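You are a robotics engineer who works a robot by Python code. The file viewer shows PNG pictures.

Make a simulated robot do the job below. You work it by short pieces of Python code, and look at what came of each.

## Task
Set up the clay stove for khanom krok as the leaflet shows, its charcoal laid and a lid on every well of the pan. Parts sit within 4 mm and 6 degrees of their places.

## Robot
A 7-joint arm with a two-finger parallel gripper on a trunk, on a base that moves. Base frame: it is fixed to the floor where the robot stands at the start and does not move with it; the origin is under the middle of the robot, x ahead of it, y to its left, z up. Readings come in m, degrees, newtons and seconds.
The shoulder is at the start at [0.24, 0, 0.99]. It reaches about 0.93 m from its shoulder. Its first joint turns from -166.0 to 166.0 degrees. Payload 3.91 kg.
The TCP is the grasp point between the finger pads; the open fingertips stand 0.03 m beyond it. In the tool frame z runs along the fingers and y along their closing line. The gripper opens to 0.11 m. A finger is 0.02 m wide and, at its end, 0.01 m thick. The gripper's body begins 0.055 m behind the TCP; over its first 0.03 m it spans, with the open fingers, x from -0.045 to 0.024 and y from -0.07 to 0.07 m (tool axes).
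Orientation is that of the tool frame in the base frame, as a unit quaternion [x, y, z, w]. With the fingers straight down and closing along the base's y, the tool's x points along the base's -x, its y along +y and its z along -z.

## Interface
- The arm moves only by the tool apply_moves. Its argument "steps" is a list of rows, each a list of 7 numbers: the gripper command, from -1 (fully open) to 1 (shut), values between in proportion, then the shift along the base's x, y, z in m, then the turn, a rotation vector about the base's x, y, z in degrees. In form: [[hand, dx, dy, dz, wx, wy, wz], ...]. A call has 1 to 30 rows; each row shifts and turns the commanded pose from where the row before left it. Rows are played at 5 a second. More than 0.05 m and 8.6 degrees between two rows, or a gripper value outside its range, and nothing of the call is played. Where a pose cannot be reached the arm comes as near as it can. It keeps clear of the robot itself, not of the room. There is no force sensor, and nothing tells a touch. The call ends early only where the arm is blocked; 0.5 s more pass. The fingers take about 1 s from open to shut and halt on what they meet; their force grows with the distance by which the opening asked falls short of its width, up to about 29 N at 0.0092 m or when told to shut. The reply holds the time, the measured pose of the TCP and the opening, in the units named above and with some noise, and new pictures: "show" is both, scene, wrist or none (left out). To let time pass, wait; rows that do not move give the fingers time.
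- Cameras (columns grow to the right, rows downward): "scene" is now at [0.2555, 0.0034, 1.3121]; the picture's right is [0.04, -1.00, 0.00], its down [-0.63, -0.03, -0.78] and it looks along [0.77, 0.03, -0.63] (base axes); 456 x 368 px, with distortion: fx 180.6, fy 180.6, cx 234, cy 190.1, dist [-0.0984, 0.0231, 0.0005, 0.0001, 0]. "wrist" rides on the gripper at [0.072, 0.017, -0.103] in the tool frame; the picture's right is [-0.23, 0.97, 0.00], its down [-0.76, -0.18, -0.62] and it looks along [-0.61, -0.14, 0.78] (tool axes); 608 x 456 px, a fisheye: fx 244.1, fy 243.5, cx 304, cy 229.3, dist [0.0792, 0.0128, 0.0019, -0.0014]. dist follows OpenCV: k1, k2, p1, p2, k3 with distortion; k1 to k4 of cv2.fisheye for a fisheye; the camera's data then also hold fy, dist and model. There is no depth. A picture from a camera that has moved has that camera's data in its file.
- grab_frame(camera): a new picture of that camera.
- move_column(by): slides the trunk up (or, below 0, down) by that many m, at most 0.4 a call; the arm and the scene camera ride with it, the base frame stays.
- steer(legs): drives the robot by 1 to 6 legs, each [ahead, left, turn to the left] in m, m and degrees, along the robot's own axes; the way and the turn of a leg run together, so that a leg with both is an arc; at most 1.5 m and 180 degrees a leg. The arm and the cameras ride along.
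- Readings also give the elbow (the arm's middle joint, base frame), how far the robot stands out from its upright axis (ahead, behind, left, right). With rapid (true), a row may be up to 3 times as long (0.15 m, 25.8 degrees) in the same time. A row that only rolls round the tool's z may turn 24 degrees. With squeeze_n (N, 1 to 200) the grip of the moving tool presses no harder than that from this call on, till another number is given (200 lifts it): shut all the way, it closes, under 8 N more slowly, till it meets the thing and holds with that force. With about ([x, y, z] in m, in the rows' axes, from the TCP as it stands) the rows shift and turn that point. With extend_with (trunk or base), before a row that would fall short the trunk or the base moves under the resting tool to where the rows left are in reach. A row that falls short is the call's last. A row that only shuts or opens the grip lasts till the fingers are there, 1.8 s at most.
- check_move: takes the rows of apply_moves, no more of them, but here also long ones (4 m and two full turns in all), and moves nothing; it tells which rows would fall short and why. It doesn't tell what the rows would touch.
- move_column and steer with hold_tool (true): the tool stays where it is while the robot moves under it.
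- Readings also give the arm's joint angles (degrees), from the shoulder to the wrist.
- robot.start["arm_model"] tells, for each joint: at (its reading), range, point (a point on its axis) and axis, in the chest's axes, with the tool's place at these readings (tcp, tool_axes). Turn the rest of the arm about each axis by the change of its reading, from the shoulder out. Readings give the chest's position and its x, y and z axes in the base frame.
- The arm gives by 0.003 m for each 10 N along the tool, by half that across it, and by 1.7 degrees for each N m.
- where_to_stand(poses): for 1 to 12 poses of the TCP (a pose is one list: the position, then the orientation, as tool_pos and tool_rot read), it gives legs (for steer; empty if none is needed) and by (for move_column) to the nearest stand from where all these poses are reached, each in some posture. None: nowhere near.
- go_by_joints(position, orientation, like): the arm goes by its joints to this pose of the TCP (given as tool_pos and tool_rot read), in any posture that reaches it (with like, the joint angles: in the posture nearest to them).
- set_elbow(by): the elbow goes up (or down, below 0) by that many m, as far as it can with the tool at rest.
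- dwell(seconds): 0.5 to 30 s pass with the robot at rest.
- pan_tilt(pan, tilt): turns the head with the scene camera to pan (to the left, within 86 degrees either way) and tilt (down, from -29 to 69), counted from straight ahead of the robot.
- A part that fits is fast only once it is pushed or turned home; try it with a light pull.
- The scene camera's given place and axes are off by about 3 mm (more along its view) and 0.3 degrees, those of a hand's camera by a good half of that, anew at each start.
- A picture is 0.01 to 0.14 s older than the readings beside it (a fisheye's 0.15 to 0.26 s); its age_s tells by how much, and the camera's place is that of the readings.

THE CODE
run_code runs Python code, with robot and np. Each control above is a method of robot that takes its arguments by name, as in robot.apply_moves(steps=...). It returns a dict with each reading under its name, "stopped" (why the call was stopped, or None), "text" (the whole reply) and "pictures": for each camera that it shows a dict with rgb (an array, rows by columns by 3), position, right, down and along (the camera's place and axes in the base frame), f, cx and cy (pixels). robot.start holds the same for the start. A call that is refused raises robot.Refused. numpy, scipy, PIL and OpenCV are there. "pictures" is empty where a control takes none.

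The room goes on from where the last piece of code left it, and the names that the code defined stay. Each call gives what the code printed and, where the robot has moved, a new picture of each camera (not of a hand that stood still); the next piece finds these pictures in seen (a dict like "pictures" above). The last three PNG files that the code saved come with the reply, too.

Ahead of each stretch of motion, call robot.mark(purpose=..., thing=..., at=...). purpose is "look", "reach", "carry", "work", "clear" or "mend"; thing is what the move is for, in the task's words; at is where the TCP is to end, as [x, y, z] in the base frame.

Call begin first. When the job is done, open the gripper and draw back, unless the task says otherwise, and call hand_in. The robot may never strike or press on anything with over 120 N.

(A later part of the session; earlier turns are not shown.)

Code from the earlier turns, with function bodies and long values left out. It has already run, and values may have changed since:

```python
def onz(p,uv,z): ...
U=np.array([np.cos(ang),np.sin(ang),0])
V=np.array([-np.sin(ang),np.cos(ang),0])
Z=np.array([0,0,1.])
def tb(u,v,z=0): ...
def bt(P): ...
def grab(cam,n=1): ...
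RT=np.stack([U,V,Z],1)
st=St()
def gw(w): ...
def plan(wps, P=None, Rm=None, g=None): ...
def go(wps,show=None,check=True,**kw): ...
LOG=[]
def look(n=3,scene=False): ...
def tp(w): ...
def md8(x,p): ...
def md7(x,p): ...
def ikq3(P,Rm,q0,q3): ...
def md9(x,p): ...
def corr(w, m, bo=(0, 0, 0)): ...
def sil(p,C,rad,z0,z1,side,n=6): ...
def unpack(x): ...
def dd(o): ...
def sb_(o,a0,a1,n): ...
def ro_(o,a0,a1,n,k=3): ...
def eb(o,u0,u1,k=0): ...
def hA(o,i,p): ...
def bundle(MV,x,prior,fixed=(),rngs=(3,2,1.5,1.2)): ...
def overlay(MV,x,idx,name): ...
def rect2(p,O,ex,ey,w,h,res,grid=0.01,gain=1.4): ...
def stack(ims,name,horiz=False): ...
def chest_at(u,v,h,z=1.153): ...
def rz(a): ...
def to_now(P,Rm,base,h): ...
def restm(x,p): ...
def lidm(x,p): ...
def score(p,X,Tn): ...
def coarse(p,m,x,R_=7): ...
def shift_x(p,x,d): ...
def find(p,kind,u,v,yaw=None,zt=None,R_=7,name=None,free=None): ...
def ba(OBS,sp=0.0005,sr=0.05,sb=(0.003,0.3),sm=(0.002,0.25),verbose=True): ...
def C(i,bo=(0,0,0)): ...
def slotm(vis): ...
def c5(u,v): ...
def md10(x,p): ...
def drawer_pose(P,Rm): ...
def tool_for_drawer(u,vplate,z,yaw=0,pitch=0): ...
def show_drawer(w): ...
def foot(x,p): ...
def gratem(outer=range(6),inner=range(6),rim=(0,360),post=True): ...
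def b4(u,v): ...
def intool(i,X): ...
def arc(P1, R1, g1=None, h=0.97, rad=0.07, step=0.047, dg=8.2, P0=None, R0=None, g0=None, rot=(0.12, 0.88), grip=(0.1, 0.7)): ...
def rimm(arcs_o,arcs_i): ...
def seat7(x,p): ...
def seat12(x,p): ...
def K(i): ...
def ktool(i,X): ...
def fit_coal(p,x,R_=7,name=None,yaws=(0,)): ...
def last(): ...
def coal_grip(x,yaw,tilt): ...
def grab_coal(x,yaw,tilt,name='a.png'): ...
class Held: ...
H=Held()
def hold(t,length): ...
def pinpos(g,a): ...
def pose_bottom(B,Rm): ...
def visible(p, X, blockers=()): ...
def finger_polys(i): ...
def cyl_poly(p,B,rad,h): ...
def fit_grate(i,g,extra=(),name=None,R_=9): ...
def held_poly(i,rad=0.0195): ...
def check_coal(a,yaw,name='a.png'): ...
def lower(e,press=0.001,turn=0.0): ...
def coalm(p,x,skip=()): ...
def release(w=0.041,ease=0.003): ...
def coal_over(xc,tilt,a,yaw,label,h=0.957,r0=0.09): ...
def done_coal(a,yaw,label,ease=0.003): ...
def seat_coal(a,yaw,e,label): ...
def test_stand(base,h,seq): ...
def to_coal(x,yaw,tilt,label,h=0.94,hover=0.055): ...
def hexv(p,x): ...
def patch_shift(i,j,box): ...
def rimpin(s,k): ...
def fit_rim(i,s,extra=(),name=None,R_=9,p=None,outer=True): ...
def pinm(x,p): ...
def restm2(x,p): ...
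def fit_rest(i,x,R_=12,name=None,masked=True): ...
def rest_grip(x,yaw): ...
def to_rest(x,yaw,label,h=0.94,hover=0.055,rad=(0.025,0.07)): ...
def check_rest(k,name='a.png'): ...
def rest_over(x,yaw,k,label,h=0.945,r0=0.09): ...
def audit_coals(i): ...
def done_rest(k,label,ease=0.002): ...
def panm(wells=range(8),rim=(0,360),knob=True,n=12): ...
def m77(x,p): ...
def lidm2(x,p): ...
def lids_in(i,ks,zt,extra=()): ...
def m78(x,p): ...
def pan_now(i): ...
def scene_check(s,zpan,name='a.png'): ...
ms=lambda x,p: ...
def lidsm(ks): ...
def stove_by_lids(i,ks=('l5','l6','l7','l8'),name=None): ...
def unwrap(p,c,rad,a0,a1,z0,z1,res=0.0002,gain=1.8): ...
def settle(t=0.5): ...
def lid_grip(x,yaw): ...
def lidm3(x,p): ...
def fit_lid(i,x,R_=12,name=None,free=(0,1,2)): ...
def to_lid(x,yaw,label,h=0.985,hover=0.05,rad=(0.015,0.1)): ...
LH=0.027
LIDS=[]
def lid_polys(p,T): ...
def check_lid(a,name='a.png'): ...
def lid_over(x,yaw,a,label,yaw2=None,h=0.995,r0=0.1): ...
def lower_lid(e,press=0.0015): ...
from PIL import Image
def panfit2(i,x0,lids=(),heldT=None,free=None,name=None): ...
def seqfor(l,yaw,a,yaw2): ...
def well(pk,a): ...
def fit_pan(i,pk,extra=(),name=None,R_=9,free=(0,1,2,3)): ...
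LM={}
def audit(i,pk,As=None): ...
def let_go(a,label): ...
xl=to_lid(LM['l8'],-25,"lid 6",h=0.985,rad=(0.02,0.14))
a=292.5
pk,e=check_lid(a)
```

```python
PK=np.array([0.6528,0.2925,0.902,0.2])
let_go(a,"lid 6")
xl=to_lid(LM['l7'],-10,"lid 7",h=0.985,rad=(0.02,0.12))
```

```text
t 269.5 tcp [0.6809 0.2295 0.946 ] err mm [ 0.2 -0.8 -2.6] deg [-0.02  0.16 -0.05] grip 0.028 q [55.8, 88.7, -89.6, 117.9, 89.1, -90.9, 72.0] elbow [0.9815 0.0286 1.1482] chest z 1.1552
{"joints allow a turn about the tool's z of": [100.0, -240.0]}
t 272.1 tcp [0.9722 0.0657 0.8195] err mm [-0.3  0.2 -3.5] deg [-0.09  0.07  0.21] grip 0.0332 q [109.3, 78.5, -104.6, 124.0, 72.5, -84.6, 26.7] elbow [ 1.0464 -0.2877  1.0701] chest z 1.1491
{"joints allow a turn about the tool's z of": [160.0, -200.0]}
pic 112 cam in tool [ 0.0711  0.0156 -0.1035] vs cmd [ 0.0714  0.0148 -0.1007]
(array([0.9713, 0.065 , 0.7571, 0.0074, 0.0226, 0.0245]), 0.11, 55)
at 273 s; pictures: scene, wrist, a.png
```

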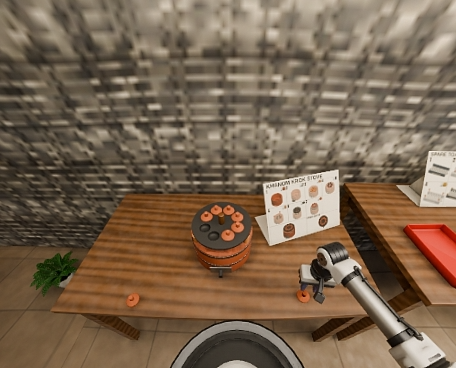

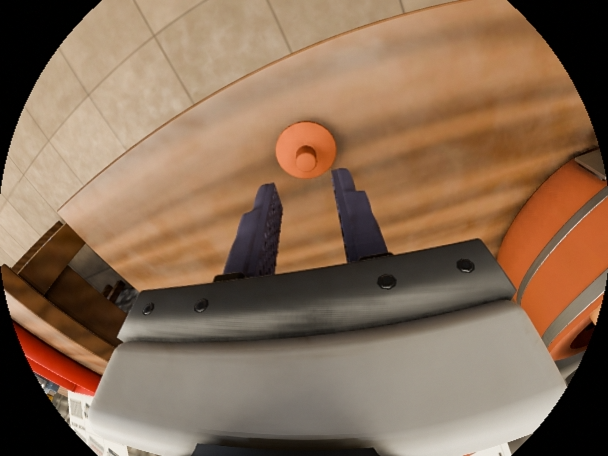

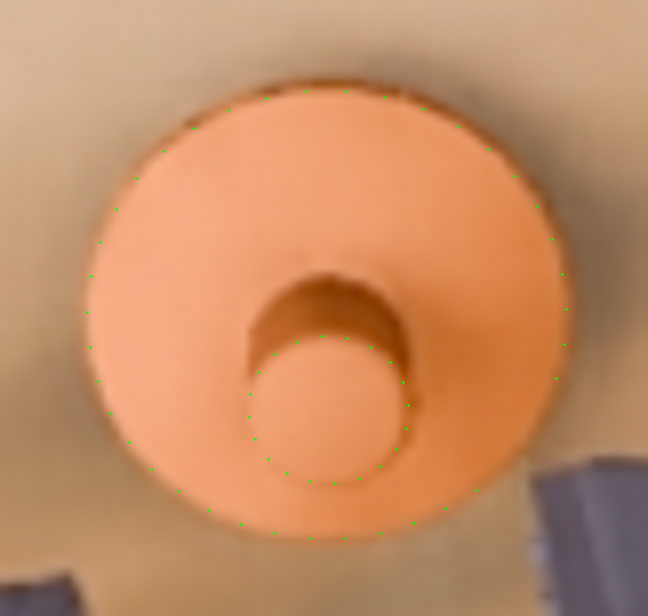

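```python
a=247.5
import warnings;warnings.filterwarnings('ignore')
pk,e=lid_over(xl,-10,a,"lid 7",yaw2=0,r0=0.12);audit(last(),pk)
```

```text
t 275.2 tcp [0.9727 0.0656 0.7732] err mm [ 1.3  0.6 -1.9] deg [-0.09  0.07  0.21] grip 0.0152 q [108.9, 75.6, -110.3, 120.9, 67.1, -80.8, 26.1] elbow [ 1.0406 -0.2837  1.053 ] chest z 1.151
{"joints allow a turn about the tool's z of": [170.0, -210.0]}
pic 113 cam in tool [ 0.0718  0.0167 -0.1042] vs cmd [ 0.0709  0.0152 -0.1024]
held (array([0.9712, 0.0652, 0.7558, 0.0074, 0.0226, 0.0245]), 0.1, 24) [-0.0001  0.0002  0.0193]
t 278.4 tcp [0.629  0.2271 0.9618] err mm [ 2.6 -0.6 -0.5] deg [-0.03 -0.25  0.1 ] grip 0.0152 q [48.4, 91.9, -88.6, 117.0, 92.2, -90.7, 68.5] elbow [0.951 0.063 1.162] chest z 1.1498
{"joints allow a turn about the tool's z of": [100.0, -240.0]}
pic 114 cam in tool [ 0.071   0.0175 -0.104 ] vs cmd [ 0.0719  0.0149 -0.1034]
pan [0.6501 0.2918 0.9025 0.2829] (0.11, 67) | lid in tool [0.001  0.0004 0.0167] (0.22, 25) lean [0.3 0.2] | flange - well, mm [ 2.8  0.7 13.5]
  lid 337.5 off mm [-2.1 -1.6  2.3] (0.2, 43)
  lid 292.5 off mm [-0.4 -0.1  0.9] (0.17, 41)
at 279 s; pictures: scene, wrist, b.png, a.png
```

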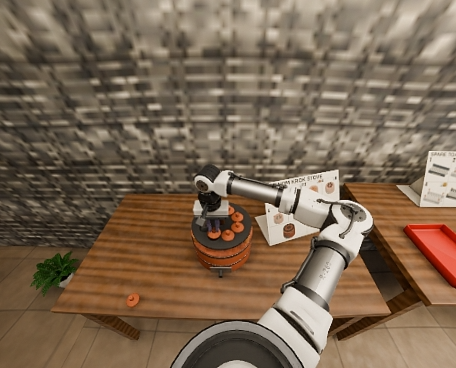

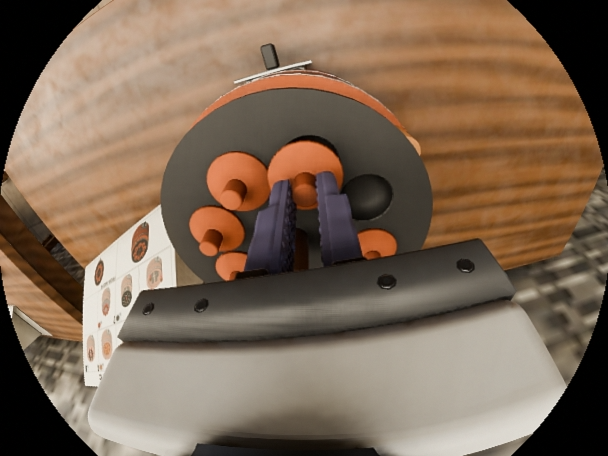

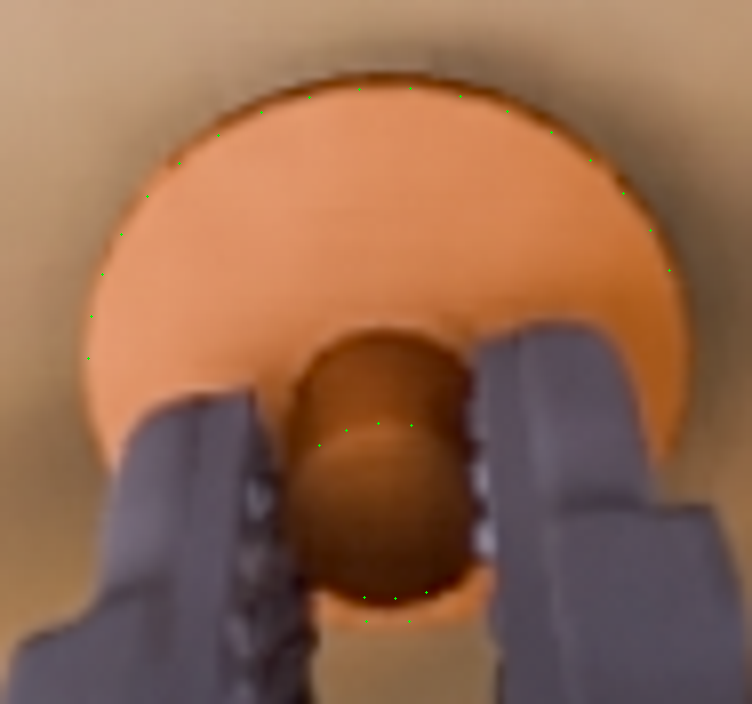

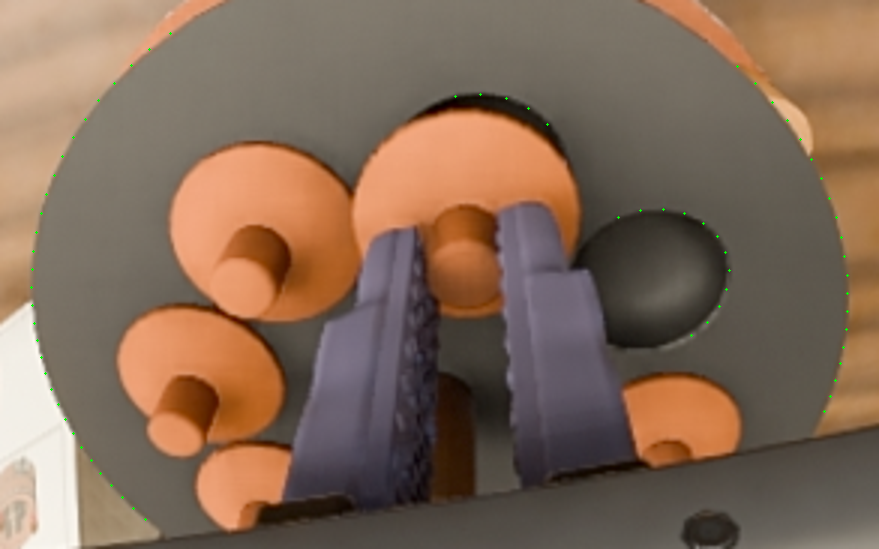

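```python
hold(np.array([0.0007,0.0003,0.0174]),LH)
pk,e=check_lid(a)
go([(st.P-(e[0]*U+e[1]*V)*0.85-0.006*Z,None,None)]);settle();look();pk,e=check_lid(a)
```

```text
pan [0.6501 0.2918 0.9025 0.2695] (0.11, 67) | lid in tool [0.001  0.0004 0.0167] (0.22, 25) lean [ 0. -0.] | flange - well, mm [ 2.5 -0.2 15.4]
t 279.5 tcp [0.6248 0.2263 0.9546] err mm [ 0.6 -1.6 -1.7] deg [ 0.03 -0.16  0.1 ] grip 0.0152 q [48.0, 91.4, -89.1, 117.0, 91.6, -90.3, 68.8] elbow [0.947  0.0664 1.1597] chest z 1.1498
{"joints allow a turn about the tool's z of": [100.0, -240.0]}
pic 115 cam in tool [ 0.0703  0.0168 -0.1056] vs cmd [ 0.0721  0.0161 -0.1041]
pan [0.651  0.2921 0.9017 0.5154] (0.11, 61) | lid in tool [0.0009 0.0003 0.0168] (0.19, 26) lean [-0. -0.] | flange - well, mm [-0.8 -0.2 10.2]
at 280 s; pictures: scene, wrist, a.png
```

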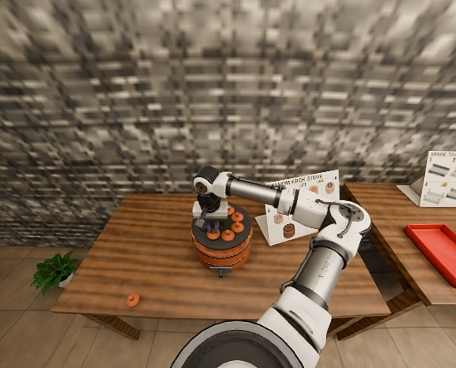

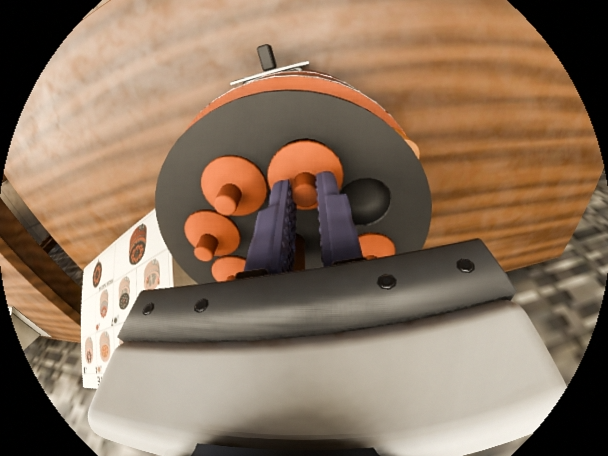

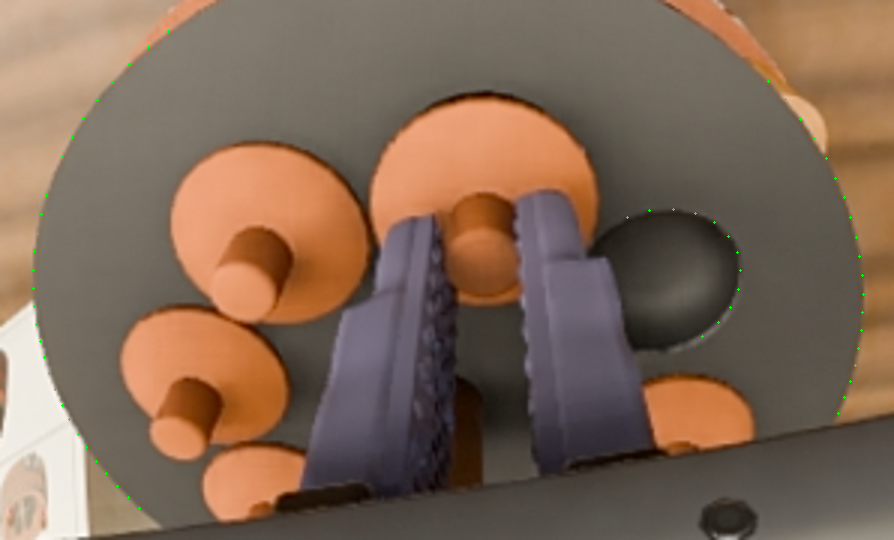

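```python
go([(st.P-(e[0]*U+e[1]*V)*0.6-(e[2]-0.0005)*Z,None,None,0.005)]);settle();look();pk,e=check_lid(a)
s=grab('scene',3);print(bt(np.squeeze(onz(s,(133.3,298),0.745))),bt(np.squeeze(onz(s,(133.3,300),0.735))))
for yaw in (0,20,35):
    Pg,Rg=lid_grip([0.312,0.044,0.755],yaw)
    rows,_,_,_=plan(arc(Pg+0.05*Z,Rg,None,h=0.985,rad=(0.02,0.12))+[(Pg,Rg,None)]);print(yaw,len(rows),robot.check_move(steps=rows)['text'])
```

```text
t 280.8 tcp [0.6257 0.2272 0.9472] err mm [ 0.9 -0.8  0.6] deg [ 0.09 -0.06  0.1 ] grip 0.0152 q [48.1, 90.7, -90.1, 117.1, 90.4, -89.7, 68.8] elbow [0.9499 0.064  1.154 ] chest z 1.1499
{"joints allow a turn about the tool's z of": [100.0, -240.0]}
pic 116 cam in tool [ 0.0701  0.0175 -0.1033] vs cmd [ 0.0712  0.0166 -0.1038]
pan [0.6516 0.2925 0.9015 0.7157] (0.1, 55) | lid in tool [0.0005 0.0002 0.0175] (0.1, 24) lean [-0.  0.] | flange - well, mm [-1.2 -0.3  0.7]
[0.3224 0.0431 0.745 ] [0.32   0.0392 0.735 ]
0 14 every row is in reach
20 14 every row is in reach
35 14 every row is in reach
at 281 s; pictures: scene, wrist, a.png
```

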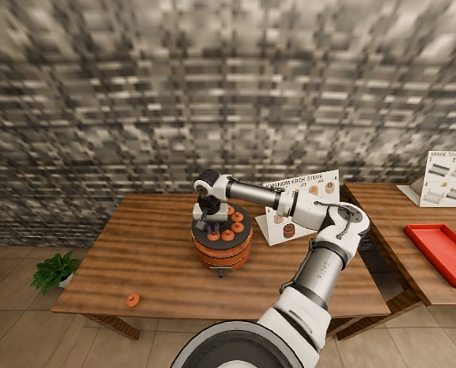

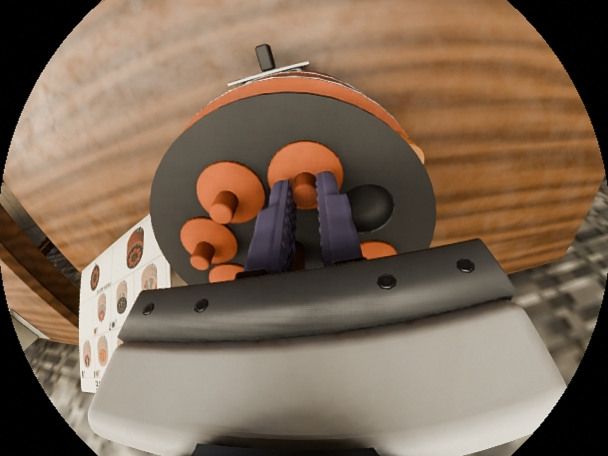

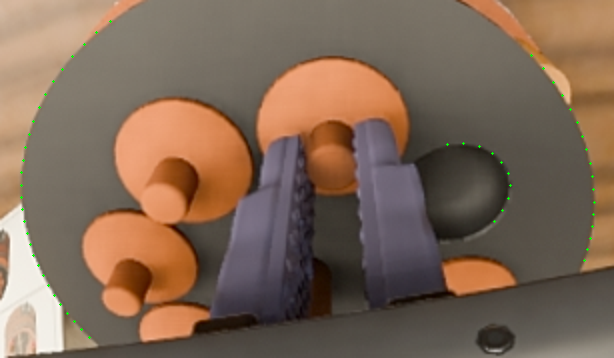

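```python
let_go(a,"lid 7")
xl=to_lid([0.314,0.044,0.755],20,"lid 8",h=0.985,rad=(0.02,0.11))
```

```text
t 282.0 tcp [0.6243 0.2275 0.9477] err mm [-0.5 -0.5  0.6] deg [ 0.09 -0.06  0.1 ] grip 0.0278 q [47.9, 90.7, -90.1, 117.1, 90.4, -89.8, 69.0] elbow [0.9502 0.067  1.1533] chest z 1.1498
{"joints allow a turn about the tool's z of": [100.0, -240.0]}
t 284.9 tcp [0.3145 0.0419 0.822 ] err mm [ 0.5 -2.1 -1. ] deg [ 0.16 -0.2   0.34] grip 0.034 q [-3.1, 83.1, -103.5, 108.9, 79.0, -79.8, 93.4] elbow [0.6506 0.1526 1.098 ] chest z 1.1503
{"joints allow a turn about the tool's z of": [80.0, -260.0]}
pic 117 cam in tool [ 0.072   0.0165 -0.1046] vs cmd [ 0.0744  0.0165 -0.104 ]
(array([0.3138, 0.046 , 0.755 , 0.0074, 0.0226, 0.0245]), 0.1, 57)
at 285 s; pictures: scene, wrist, a.png
```

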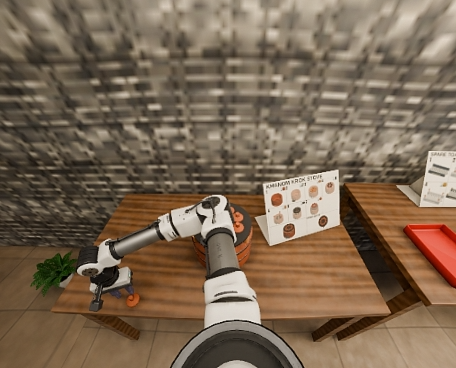

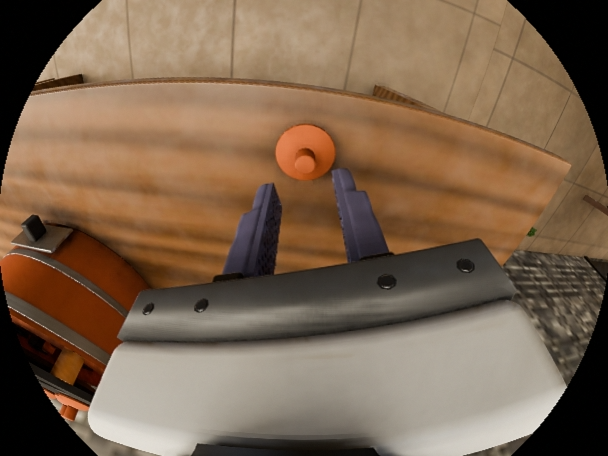

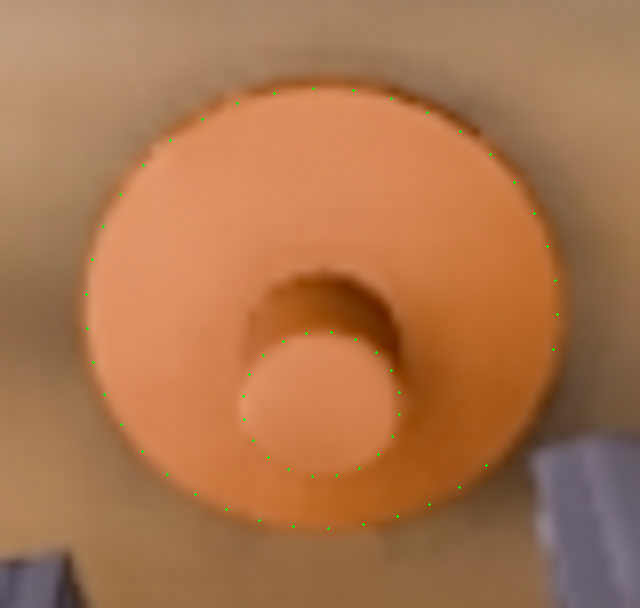

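```python
a=202.5
pk,e=lid_over(xl,20,a,"lid 8",yaw2=5,r0=0.11);audit(last(),pk)
```

```text
t 288.2 tcp [0.3151 0.0464 0.7701] err mm [ 1.3  0.4 -2.9] deg [ 0.01 -0.26  0.34] grip 0.0151 q [-3.8, 79.4, -108.0, 105.2, 74.8, -76.1, 92.2] elbow [0.6496 0.1459 1.0729] chest z 1.1502
{"joints allow a turn about the tool's z of": [100.0, -260.0]}
pic 118 cam in tool [ 0.0725  0.0172 -0.1057] vs cmd [ 0.0725  0.0159 -0.1028]
held (array([0.3144, 0.0442, 0.7566, 0.0074, 0.0226, 0.0245]), 0.11, 24) [0.0019 0.0001 0.0163]
t 291.3 tcp [0.5882 0.2662 0.9578] err mm [-0.2 -1.3 -1.5] deg [0.16 0.04 0.22] grip 0.0151 q [39.9, 90.9, -88.9, 107.8, 91.1, -90.7, 62.6] elbow [0.9085 0.0945 1.157 ] chest z 1.1506
{"joints allow a turn about the tool's z of": [110.0, -230.0]}
pic 119 cam in tool [ 0.0716  0.0169 -0.103 ] vs cmd [ 0.0735  0.0172 -0.1016]
pan [0.6529 0.2935 0.9033 0.2   ] (0.1, 75) | lid in tool [0.0024 0.0003 0.0156] (0.1, 26) lean [-0.2  0.2] | flange - well, mm [-0.1 -0.9 12.7]
  lid 22.5 off mm [-2.6 -2.6  2.1] (0.21, 51)
  lid 337.5 off mm [-1.8 -0.3  0.9] (0.29, 55)
  lid 292.5 off mm [-0.4  0.3  0.5] (0.2, 54)
  lid 247.5 off mm [-1.1  0.   0.2] (0.1, 60)
at 292 s; pictures: scene, wrist, b.png, a.png
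```

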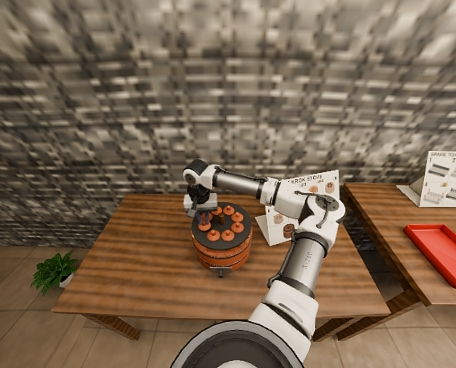

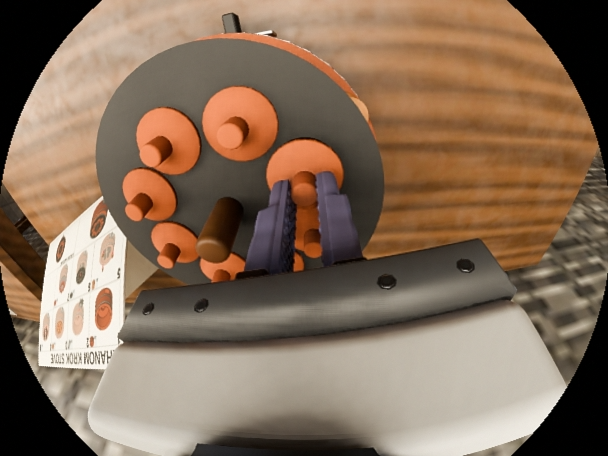

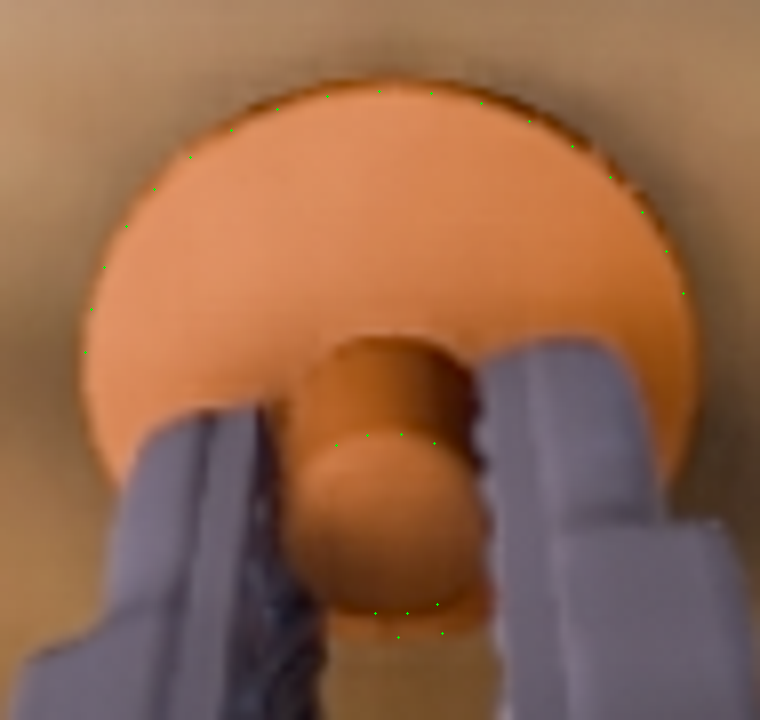

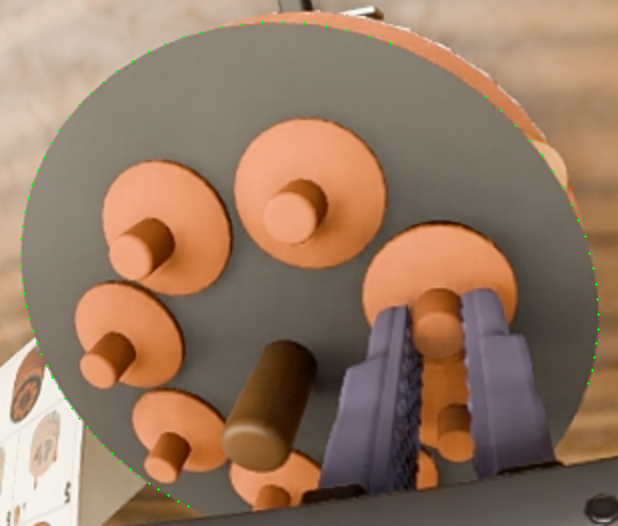

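```python
lower_lid(e*np.array([0.75,0.75,1]),press=0.0003)
pk,e=check_lid(a)
```

```text
t 292.6 tcp [0.5892 0.2666 0.9453] err mm [ 0.7 -1.5 -1. ] deg [0.16 0.04 0.22] grip 0.0151 q [39.9, 90.0, -89.9, 107.6, 89.8, -90.0, 62.4] elbow [0.9087 0.0967 1.1483] chest z 1.1506
{"joints allow a turn about the tool's z of": [110.0, -230.0]}
pic 120 cam in tool [ 0.0713  0.0172 -0.1047] vs cmd [ 0.0731  0.0164 -0.1033]
pan [0.6525 0.2922 0.9019 0.2   ] (0.1, 75) | lid in tool [0.0022 0.0002 0.0157] (0.09, 26) lean [-0.1  0.2] | flange - well, mm [0.5 1.  1.1]
at 293 s; pictures: scene, wrist, a.png
```

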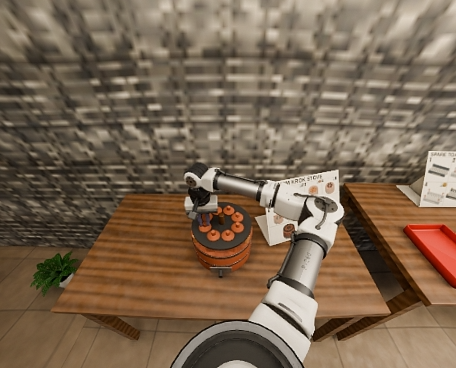

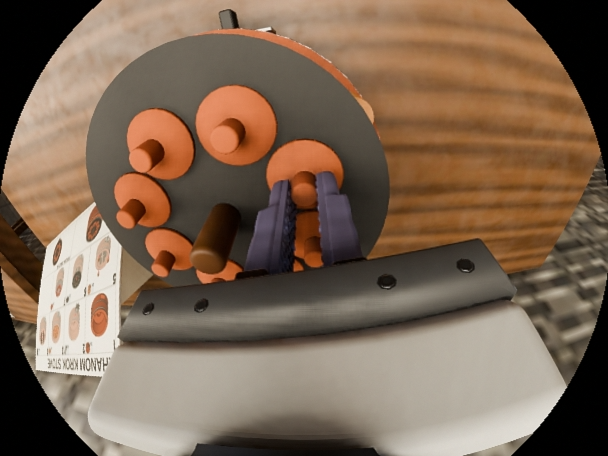

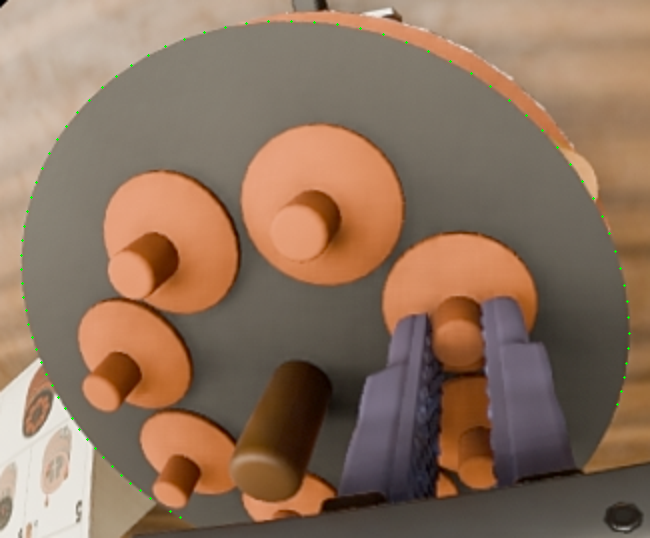

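```python
Pe=tb(0.635,0.245,1.10)
robot.mark(purpose="clear",thing="lid 8",at=list(Pe))
go([(st.P+0.0003*Z,None,gw(0.028))]);LIDS.append(a)
P0=st.P.copy()
go([(P0+0.02*Z,None,None),(P0+0.055*Z,None,None),(P0+0.095*Z+0.25*np.r_[(Pe-P0)[:2],0],None,-0.3),(P0+0.13*Z+0.65*np.r_[(Pe-P0)[:2],0],None,-1.0),(Pe,None,-1.0)],squeeze_n=200)
settle(0.8);look();i=last()
X=fit_pan(i,PK,name='a.png',free=(0,1,2));print(X);audit(i,X[0])
```

```text
t 293.9 tcp [0.5891 0.2666 0.9451] err mm [ 0.6 -1.4 -1.5] deg [0.16 0.04 0.22] grip 0.0282 q [39.9, 90.0, -89.9, 107.5, 89.8, -90.0, 62.4] elbow [0.9087 0.0967 1.1483] chest z 1.1506
{"joints allow a turn about the tool's z of": [110.0, -230.0]}
t 295.5 tcp [0.635  0.2441 1.0994] err mm [-0.  -0.9 -0.6] deg [-0.14  0.22  0.38] grip 0.1099 q [47.9, 103.0, -76.1, 109.0, 107.1, -98.3, 58.7] elbow [0.9366 0.0585 1.2409] chest z 1.1527
{"joints allow a turn about the tool's z of": [120.0, -230.0]}
pic 121 cam in tool [ 0.0725  0.0152 -0.1045] vs cmd [ 0.0735  0.0142 -0.1039]
(array([0.6519, 0.2934, 0.9013, 0.2   ]), 0.1, 110)
  lid 112.5 off mm [ 1.4 -1.2  2.9] (0.12, 54)
  lid 157.5 off mm [0.8 0.1 1.6] (0.08, 57)
  lid 67.5 off mm [ 0.7 -1.9  3. ] (0.11, 53)
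  lid 22.5 off mm [-0.5 -0.9  1. ] (0.09, 46)
  lid 337.5 off mm [-0.4  0.1  0.5] (0.1, 57)
  lid 292.5 off mm [0.3 0.3 0.1] (0.1, 60)
  lid 247.5 off mm [-0.9 -0.1  1. ] (0.1, 60)
  lid 202.5 off mm [0.9 0.4 1.7] (0.1, 60)
at 296 s; pictures: scene, wrist, a.png
```

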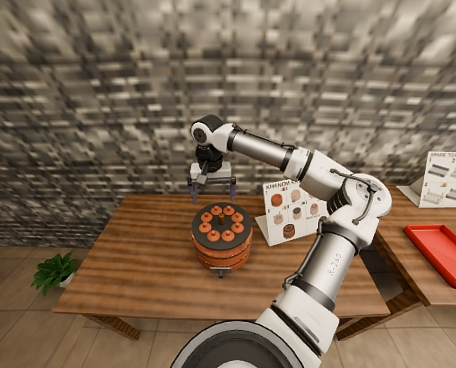

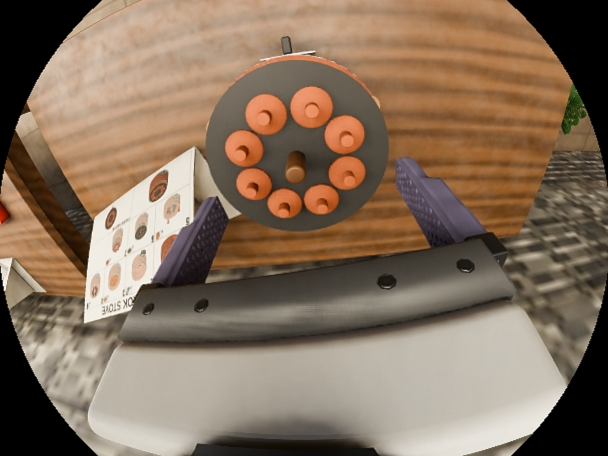

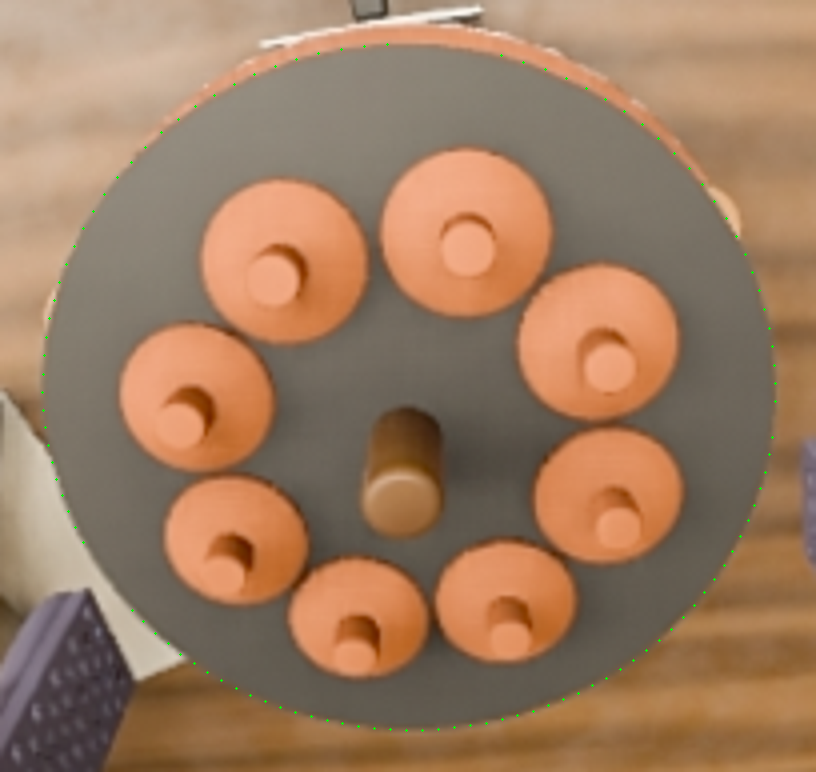

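```python
def rel_ray(i,a_):
    ex=lid_polys(K(i),LOG[i]['cmd'][0]+tp(LOG[i])[1]@H.top) if i<121 else ()
    global LIDS
    pk_=fit_pan(i,PK,ex,free=(0,1,2))[0]
    L=fit_lid(i,bt(well(pk_,a_)+LH*Z),R_=3)
    o=well(pk_,a_)+LH*Z;c=K(i)['position']-o;q=tb(*L[0][:3])-o;d=(q-c)/np.linalg.norm(q-c);return c,d
for a_,views in [(112.5,(97,101,121)),(157.5,(97,105,121)),(67.5,(101,102,121)),(22.5,(119,121)),(337.5,(114,119,121)),(292.5,(114,119,121)),(247.5,(119,120,121)),(202.5,(121,))]:
    rs=[rel_ray(j,a_) for j in views]
    c,d=rs[-1];flat=(c-d*c[2]/d[2])@RT*1000
    s_=''
    if len(rs)>1:
        M=sum(np.eye(3)-np.outer(d,d) for c,d in rs);b=sum((np.eye(3)-np.outer(d,d))@c for c,d in rs);s_=np.round(np.linalg.solve(M,b)@RT*1000,1)
    print(a_,'offset if seated',np.round(flat[:2],1),'triangulated',s_)
def crop(rgb,box,z): 
    im=Image.fromarray(np.clip(rgb,0,255).astype(np.uint8)).crop(box);return im.resize((im.width*z,im.height*z),Image.BICUBIC)
s=grab('scene',6)
S=Image.new('RGB',(1400,720));S.paste(crop(s['rgb'],(180,195,265,285),8),(0,0));S.paste(crop(LOG[117]['rgb'],(0,200,160,430),3).rotate(180),(690,0));S.save('a.png')
S=Image.new('RGB',(1400,800));S.paste(crop(LOG[103]['rgb'],(470,140,608,370),3).rotate(180),(0,0));S.paste(crop(LOG[121]['rgb'],(75,135,215,330),4).rotate(180),(430,0));S.save('b.png')
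```

```text
112.5 offset if seated [1.4 0.7] triangulated [ 1.4  0.9 -0.5]
157.5 offset if seated [0.6 0.9] triangulated [ 0.4  1.5 -1. ]
67.5 offset if seated [1.3 0.2] triangulated [ 1.6  1.3 -1.9]
22.5 offset if seated [-0.1 -0.4] triangulated [-0.  -0.3 -0.3]
337.5 offset if seated [-0.2  0.3] triangulated [-0.   0.6 -0.6]
292.5 offset if seated [0.3 0.3] triangulated [ 0.3  0.5 -0.5]
247.5 offset if seated [-0.9  0.1] triangulated [-0.9  0.3 -0.6]
202.5 offset if seated [0.7 1. ] triangulated
at 296 s; pictures: a.png, b.png
```

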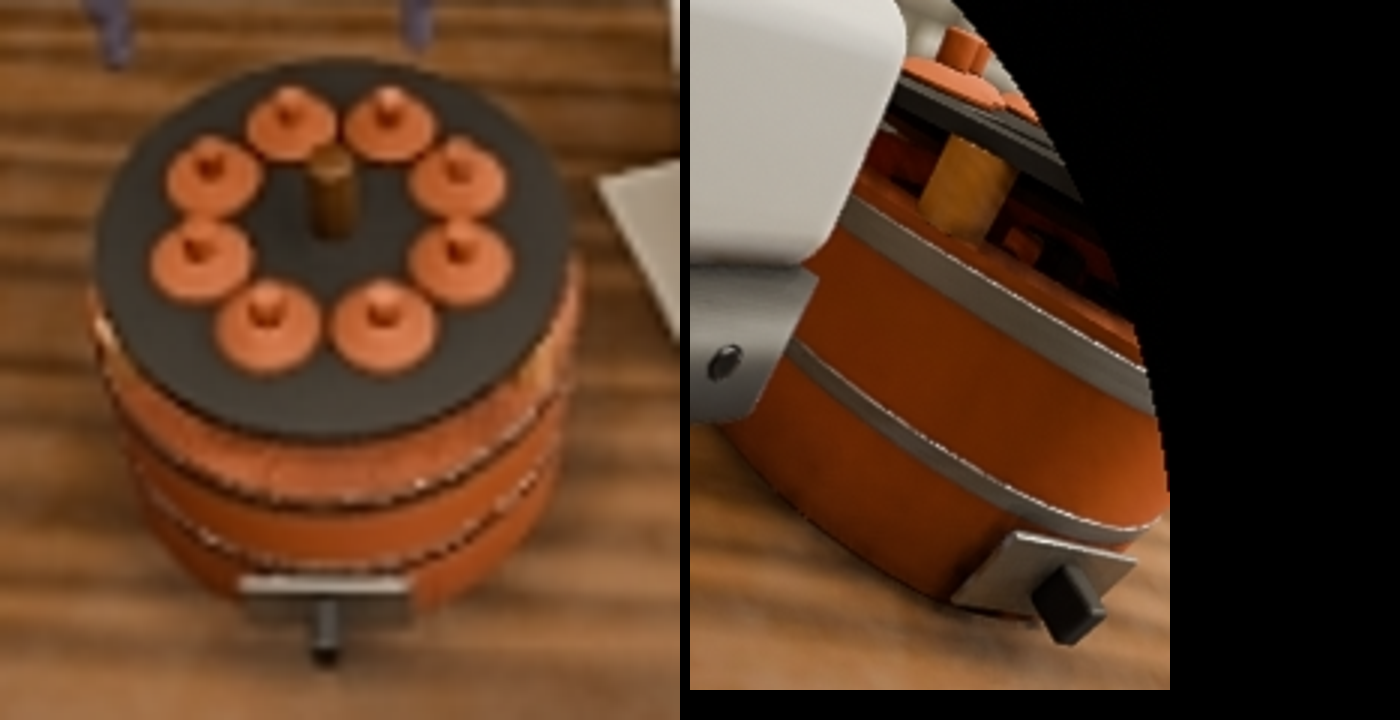

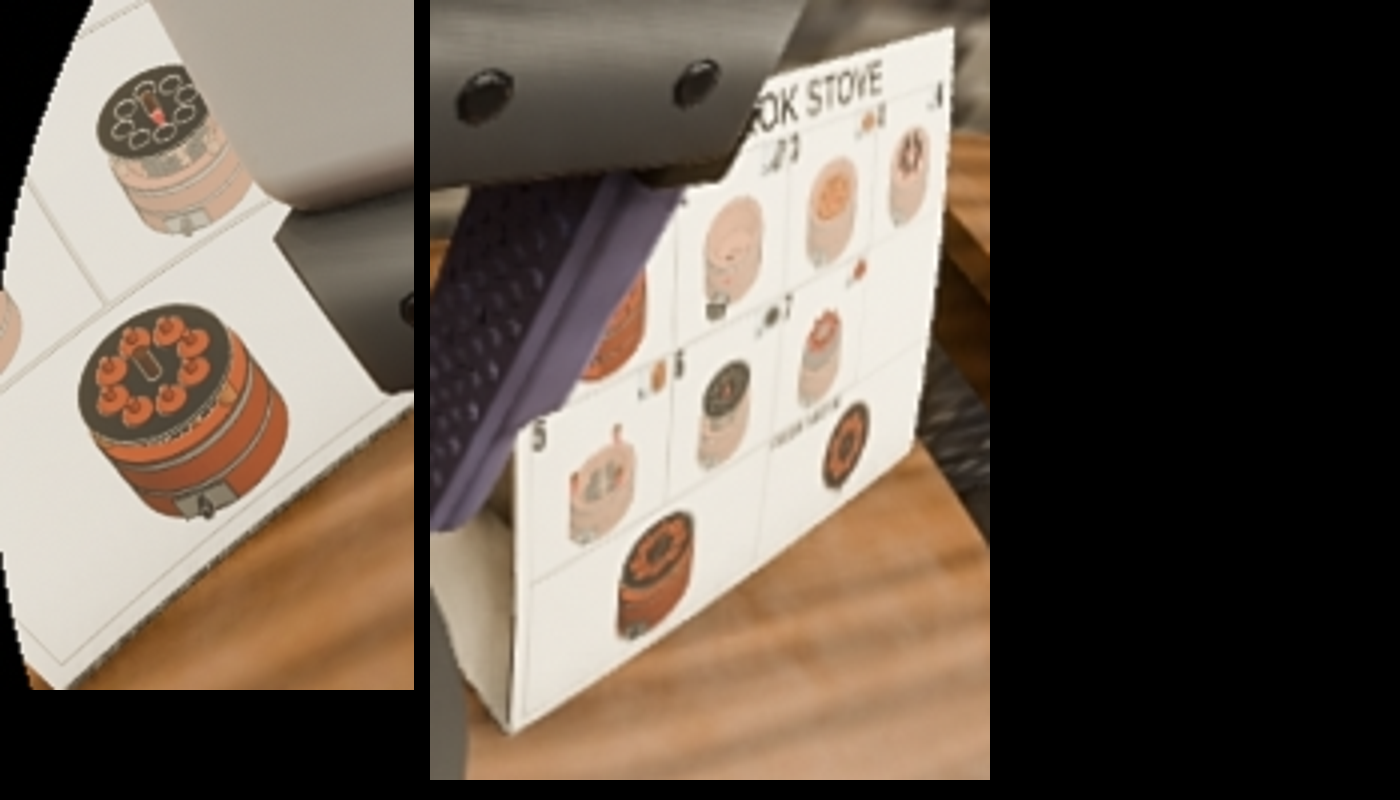

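Request:
hand_in()

```text
Handed in.
```

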